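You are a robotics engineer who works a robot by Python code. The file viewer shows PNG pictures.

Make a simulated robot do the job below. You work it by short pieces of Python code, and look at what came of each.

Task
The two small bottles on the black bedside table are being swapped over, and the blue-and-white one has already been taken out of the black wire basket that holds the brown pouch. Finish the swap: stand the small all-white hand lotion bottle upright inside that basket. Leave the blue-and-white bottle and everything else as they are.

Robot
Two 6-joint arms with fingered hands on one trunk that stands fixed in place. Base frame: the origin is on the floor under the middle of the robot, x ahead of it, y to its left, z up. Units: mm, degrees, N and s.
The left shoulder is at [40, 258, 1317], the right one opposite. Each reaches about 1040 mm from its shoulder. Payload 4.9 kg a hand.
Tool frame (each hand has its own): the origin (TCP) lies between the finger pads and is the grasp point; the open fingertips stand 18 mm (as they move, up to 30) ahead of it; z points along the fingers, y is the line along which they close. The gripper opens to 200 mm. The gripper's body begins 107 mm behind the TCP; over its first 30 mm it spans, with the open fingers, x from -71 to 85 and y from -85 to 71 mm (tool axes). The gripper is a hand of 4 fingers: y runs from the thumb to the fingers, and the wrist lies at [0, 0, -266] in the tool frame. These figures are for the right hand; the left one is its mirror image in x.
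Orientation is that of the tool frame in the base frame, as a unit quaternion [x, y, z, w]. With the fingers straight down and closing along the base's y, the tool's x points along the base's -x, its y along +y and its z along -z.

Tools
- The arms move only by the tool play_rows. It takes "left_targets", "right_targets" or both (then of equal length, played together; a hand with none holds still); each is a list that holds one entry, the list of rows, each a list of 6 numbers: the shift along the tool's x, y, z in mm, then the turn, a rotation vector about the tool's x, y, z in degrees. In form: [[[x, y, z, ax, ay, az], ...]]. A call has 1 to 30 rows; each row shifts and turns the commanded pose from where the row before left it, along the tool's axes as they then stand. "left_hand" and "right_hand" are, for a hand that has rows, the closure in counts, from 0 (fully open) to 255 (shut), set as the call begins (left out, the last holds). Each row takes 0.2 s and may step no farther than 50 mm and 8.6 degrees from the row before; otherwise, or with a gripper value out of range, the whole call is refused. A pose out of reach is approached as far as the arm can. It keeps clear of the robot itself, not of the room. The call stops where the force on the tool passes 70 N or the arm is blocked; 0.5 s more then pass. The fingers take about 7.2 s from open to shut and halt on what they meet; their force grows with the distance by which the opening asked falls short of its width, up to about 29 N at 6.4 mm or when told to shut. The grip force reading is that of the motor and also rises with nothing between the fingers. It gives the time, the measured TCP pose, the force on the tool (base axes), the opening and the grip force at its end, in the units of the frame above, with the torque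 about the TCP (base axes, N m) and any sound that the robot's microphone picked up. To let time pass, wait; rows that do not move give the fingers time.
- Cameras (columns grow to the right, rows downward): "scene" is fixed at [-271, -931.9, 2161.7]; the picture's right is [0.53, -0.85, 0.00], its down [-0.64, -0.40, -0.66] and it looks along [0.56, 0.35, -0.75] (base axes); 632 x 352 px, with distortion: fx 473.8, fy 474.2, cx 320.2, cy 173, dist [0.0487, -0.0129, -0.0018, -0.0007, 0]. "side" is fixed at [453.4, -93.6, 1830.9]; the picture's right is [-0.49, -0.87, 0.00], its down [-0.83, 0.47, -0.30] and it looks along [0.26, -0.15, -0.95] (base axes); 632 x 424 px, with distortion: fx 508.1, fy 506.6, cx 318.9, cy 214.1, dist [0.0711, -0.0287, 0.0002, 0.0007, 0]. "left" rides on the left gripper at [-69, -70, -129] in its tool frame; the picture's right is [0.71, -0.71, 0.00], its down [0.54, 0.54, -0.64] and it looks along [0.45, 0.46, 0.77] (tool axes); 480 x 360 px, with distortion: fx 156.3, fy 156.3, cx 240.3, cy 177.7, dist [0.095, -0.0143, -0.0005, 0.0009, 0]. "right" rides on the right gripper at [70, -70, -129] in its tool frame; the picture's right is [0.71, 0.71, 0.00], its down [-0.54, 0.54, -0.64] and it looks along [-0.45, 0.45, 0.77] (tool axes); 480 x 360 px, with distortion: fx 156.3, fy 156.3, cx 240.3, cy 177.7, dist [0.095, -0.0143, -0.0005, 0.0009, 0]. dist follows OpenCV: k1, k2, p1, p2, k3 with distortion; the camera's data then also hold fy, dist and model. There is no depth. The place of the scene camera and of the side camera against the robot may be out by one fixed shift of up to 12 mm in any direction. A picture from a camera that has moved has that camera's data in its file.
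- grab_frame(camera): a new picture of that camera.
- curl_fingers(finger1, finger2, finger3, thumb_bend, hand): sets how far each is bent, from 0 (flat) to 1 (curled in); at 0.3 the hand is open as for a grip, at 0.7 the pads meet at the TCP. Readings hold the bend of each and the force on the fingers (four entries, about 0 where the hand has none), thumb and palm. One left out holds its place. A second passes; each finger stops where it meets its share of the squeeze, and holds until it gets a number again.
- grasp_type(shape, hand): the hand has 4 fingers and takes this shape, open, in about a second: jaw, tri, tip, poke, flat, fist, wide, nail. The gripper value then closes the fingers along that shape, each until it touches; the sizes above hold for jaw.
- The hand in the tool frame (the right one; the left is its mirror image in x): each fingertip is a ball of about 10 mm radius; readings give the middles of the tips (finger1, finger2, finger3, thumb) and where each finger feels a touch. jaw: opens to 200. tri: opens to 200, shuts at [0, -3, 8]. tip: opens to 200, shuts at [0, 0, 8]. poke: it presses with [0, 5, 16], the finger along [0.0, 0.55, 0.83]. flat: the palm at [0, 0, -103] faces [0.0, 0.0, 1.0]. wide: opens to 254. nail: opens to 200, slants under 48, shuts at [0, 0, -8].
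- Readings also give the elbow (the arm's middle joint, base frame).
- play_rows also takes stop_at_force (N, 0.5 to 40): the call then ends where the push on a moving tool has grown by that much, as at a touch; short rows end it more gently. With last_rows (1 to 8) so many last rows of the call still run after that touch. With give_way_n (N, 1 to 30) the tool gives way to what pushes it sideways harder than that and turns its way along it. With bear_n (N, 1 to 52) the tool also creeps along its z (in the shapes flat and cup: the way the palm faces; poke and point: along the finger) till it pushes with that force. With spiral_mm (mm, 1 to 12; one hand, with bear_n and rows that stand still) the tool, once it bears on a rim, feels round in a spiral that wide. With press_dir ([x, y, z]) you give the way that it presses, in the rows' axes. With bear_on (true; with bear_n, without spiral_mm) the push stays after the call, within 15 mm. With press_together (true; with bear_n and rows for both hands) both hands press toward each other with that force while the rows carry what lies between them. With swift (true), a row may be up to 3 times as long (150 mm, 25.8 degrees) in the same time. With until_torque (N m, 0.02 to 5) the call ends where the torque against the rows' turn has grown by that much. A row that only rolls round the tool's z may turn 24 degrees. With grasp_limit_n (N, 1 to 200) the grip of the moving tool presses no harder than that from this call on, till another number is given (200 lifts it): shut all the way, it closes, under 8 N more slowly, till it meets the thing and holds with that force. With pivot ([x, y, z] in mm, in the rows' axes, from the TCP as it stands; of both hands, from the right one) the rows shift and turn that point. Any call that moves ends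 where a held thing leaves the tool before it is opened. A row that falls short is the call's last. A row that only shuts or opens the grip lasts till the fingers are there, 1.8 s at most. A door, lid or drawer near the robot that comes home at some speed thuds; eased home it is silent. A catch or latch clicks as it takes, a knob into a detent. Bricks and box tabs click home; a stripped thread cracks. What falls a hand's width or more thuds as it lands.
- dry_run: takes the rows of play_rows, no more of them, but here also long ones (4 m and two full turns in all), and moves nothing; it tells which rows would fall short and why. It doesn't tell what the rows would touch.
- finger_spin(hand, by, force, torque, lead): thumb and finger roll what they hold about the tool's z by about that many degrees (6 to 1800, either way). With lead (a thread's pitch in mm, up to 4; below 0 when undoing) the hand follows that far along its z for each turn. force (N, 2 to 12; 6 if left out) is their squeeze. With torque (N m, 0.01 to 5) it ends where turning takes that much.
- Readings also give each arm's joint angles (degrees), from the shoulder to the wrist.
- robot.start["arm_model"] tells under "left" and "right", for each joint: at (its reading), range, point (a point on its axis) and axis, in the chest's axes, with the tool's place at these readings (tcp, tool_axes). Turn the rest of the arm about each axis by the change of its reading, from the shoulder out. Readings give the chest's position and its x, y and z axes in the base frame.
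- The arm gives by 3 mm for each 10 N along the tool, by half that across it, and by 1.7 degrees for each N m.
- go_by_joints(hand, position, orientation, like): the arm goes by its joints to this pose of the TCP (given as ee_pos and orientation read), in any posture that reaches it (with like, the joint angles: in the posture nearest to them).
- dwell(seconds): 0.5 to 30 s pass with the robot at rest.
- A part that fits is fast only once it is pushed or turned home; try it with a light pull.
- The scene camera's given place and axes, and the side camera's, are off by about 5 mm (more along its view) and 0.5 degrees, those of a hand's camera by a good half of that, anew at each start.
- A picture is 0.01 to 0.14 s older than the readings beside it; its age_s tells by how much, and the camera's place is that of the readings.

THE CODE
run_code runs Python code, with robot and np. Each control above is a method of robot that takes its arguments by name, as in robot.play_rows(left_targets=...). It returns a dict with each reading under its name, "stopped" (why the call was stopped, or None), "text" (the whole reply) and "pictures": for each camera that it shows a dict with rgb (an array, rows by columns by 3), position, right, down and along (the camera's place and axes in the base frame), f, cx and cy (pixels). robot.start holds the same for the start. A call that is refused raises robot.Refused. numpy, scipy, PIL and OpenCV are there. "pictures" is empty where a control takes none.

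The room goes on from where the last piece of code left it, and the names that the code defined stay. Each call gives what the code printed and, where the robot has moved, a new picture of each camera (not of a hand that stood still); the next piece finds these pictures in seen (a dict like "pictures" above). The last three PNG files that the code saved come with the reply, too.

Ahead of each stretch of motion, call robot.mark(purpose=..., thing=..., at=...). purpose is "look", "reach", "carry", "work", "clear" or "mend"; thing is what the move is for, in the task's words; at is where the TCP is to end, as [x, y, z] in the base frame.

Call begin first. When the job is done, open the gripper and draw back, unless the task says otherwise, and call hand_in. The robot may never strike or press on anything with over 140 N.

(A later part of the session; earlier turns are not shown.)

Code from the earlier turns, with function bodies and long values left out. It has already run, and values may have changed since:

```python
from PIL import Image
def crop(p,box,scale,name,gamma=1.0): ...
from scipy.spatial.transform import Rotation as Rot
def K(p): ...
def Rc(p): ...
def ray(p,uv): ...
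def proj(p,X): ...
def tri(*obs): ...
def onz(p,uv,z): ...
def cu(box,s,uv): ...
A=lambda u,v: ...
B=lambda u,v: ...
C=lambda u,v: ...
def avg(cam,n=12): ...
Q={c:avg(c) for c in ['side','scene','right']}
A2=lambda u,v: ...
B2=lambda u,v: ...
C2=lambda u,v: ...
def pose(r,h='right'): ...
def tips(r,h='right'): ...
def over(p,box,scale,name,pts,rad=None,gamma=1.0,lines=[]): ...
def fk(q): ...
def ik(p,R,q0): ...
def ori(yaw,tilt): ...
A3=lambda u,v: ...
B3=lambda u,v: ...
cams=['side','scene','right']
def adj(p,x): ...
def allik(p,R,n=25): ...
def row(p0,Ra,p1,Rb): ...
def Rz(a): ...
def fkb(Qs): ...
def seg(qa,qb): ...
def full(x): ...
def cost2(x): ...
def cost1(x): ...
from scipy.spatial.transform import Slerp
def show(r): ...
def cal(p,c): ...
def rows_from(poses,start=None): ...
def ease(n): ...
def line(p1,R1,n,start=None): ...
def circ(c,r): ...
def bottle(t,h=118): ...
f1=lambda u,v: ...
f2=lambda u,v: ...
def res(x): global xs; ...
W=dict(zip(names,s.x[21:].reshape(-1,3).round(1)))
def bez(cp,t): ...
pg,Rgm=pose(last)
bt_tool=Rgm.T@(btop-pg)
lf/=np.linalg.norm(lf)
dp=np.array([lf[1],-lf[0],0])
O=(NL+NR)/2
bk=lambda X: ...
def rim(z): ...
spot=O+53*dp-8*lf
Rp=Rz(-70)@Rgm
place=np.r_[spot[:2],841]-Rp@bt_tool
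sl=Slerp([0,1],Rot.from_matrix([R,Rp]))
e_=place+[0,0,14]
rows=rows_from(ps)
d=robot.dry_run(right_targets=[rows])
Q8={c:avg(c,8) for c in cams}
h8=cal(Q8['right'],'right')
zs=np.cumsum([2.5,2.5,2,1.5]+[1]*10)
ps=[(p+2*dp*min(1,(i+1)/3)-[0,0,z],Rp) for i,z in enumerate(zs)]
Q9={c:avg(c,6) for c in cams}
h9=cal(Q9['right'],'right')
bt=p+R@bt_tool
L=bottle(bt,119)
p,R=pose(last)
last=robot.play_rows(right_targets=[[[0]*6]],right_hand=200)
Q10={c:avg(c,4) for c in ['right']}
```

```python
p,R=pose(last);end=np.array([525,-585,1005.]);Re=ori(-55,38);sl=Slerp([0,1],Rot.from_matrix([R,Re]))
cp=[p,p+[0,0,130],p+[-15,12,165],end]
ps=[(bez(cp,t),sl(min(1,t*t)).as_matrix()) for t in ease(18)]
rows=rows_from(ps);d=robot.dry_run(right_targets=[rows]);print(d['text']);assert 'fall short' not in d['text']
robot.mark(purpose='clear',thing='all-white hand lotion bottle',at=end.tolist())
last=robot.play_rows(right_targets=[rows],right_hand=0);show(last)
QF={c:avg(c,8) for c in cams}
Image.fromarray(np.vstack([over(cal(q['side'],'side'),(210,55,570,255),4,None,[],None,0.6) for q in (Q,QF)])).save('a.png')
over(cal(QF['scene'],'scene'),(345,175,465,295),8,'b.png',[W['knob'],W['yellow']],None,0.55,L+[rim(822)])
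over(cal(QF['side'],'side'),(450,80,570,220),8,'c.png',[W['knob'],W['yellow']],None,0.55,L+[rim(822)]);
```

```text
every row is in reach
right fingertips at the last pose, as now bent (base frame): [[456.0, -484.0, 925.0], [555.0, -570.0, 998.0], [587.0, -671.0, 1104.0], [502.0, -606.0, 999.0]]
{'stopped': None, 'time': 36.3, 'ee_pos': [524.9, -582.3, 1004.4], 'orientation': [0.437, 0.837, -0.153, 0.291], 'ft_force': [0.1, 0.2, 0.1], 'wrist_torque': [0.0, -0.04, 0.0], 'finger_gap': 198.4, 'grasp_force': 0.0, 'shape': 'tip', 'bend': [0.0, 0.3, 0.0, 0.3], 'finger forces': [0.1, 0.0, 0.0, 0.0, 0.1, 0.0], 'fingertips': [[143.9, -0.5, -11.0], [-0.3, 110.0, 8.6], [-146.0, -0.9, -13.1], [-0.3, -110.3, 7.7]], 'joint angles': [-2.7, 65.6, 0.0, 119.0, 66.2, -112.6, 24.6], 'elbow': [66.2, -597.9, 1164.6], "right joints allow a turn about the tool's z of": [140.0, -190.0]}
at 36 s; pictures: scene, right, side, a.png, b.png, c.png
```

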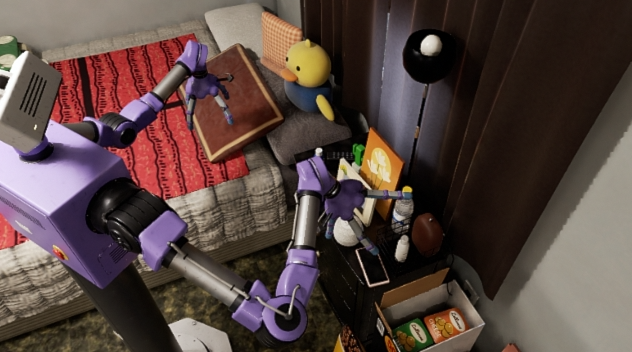

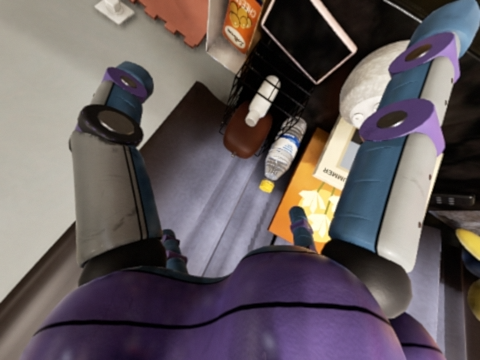

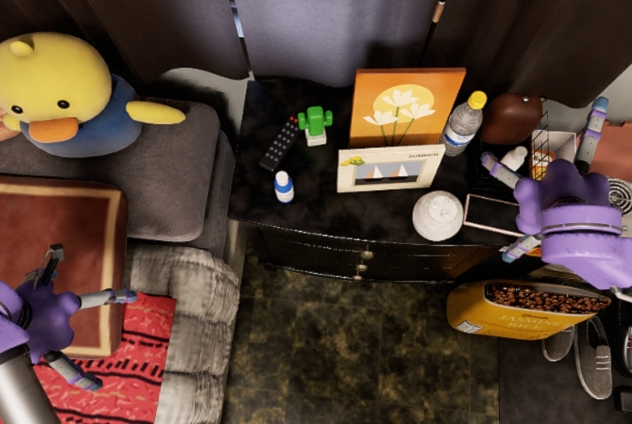

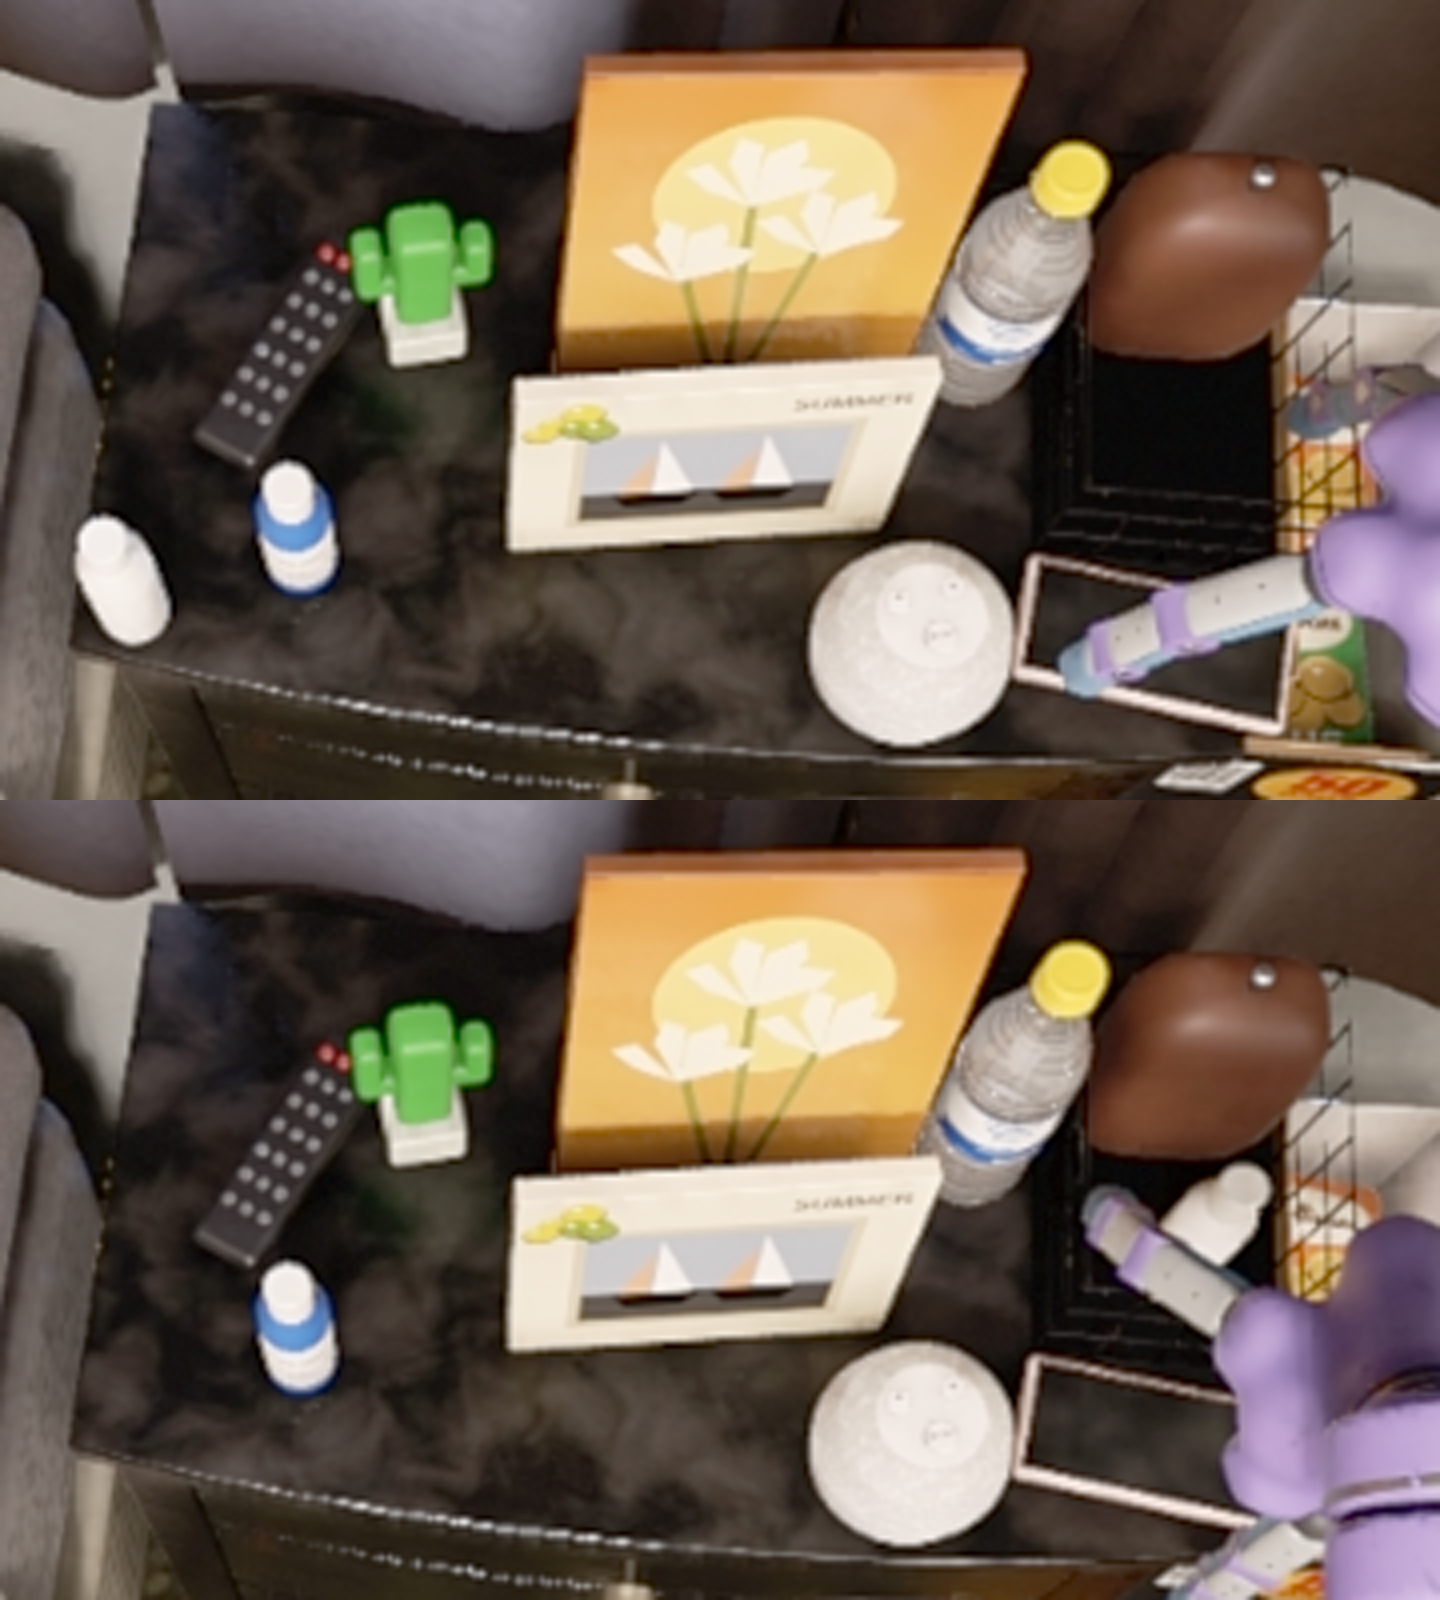

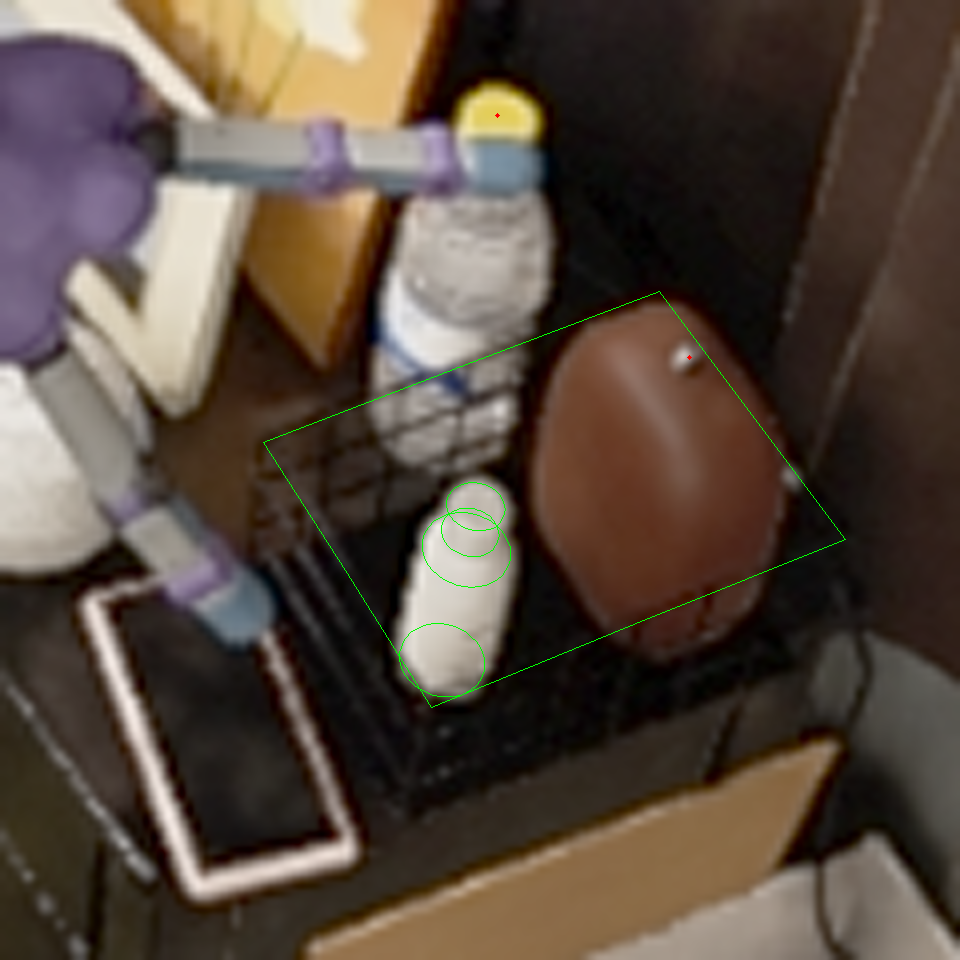

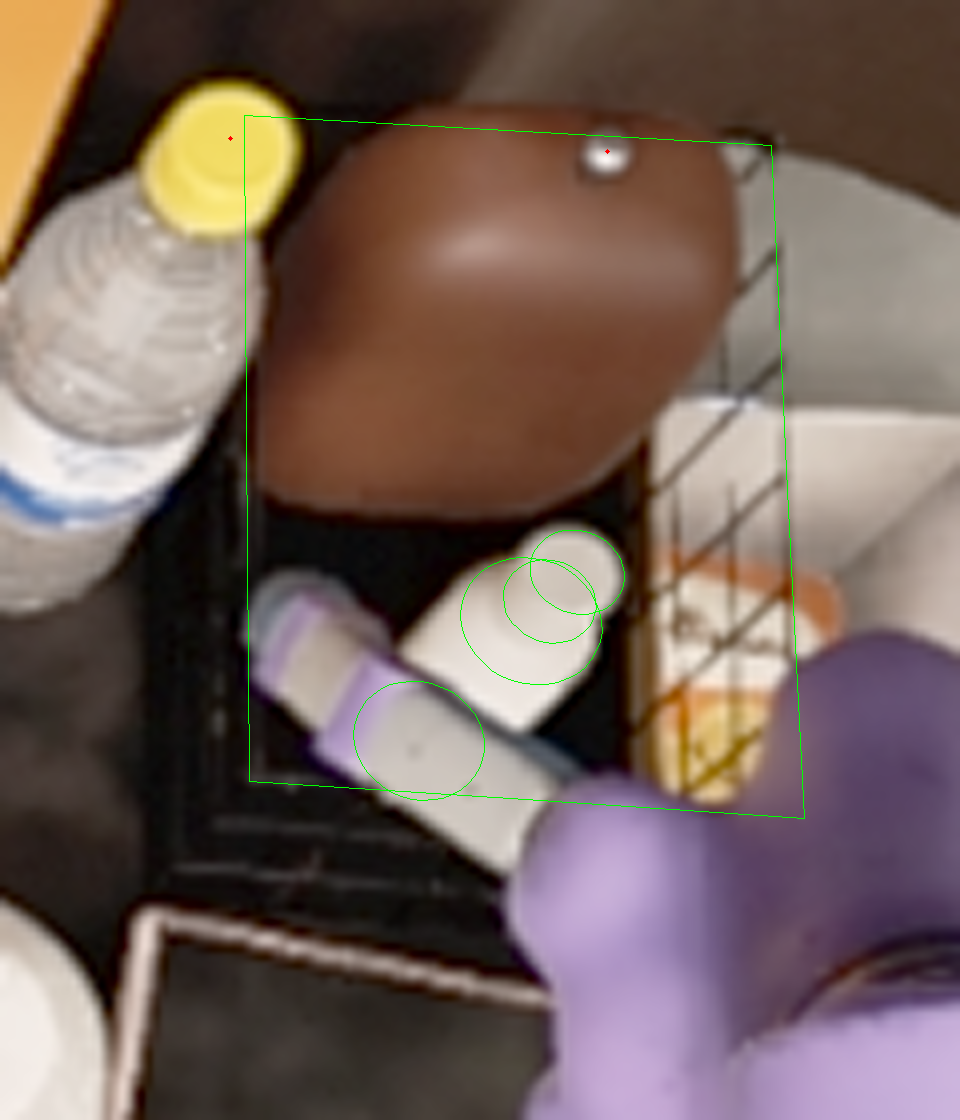

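Request:
hand_in()

```text
Handed in.
```

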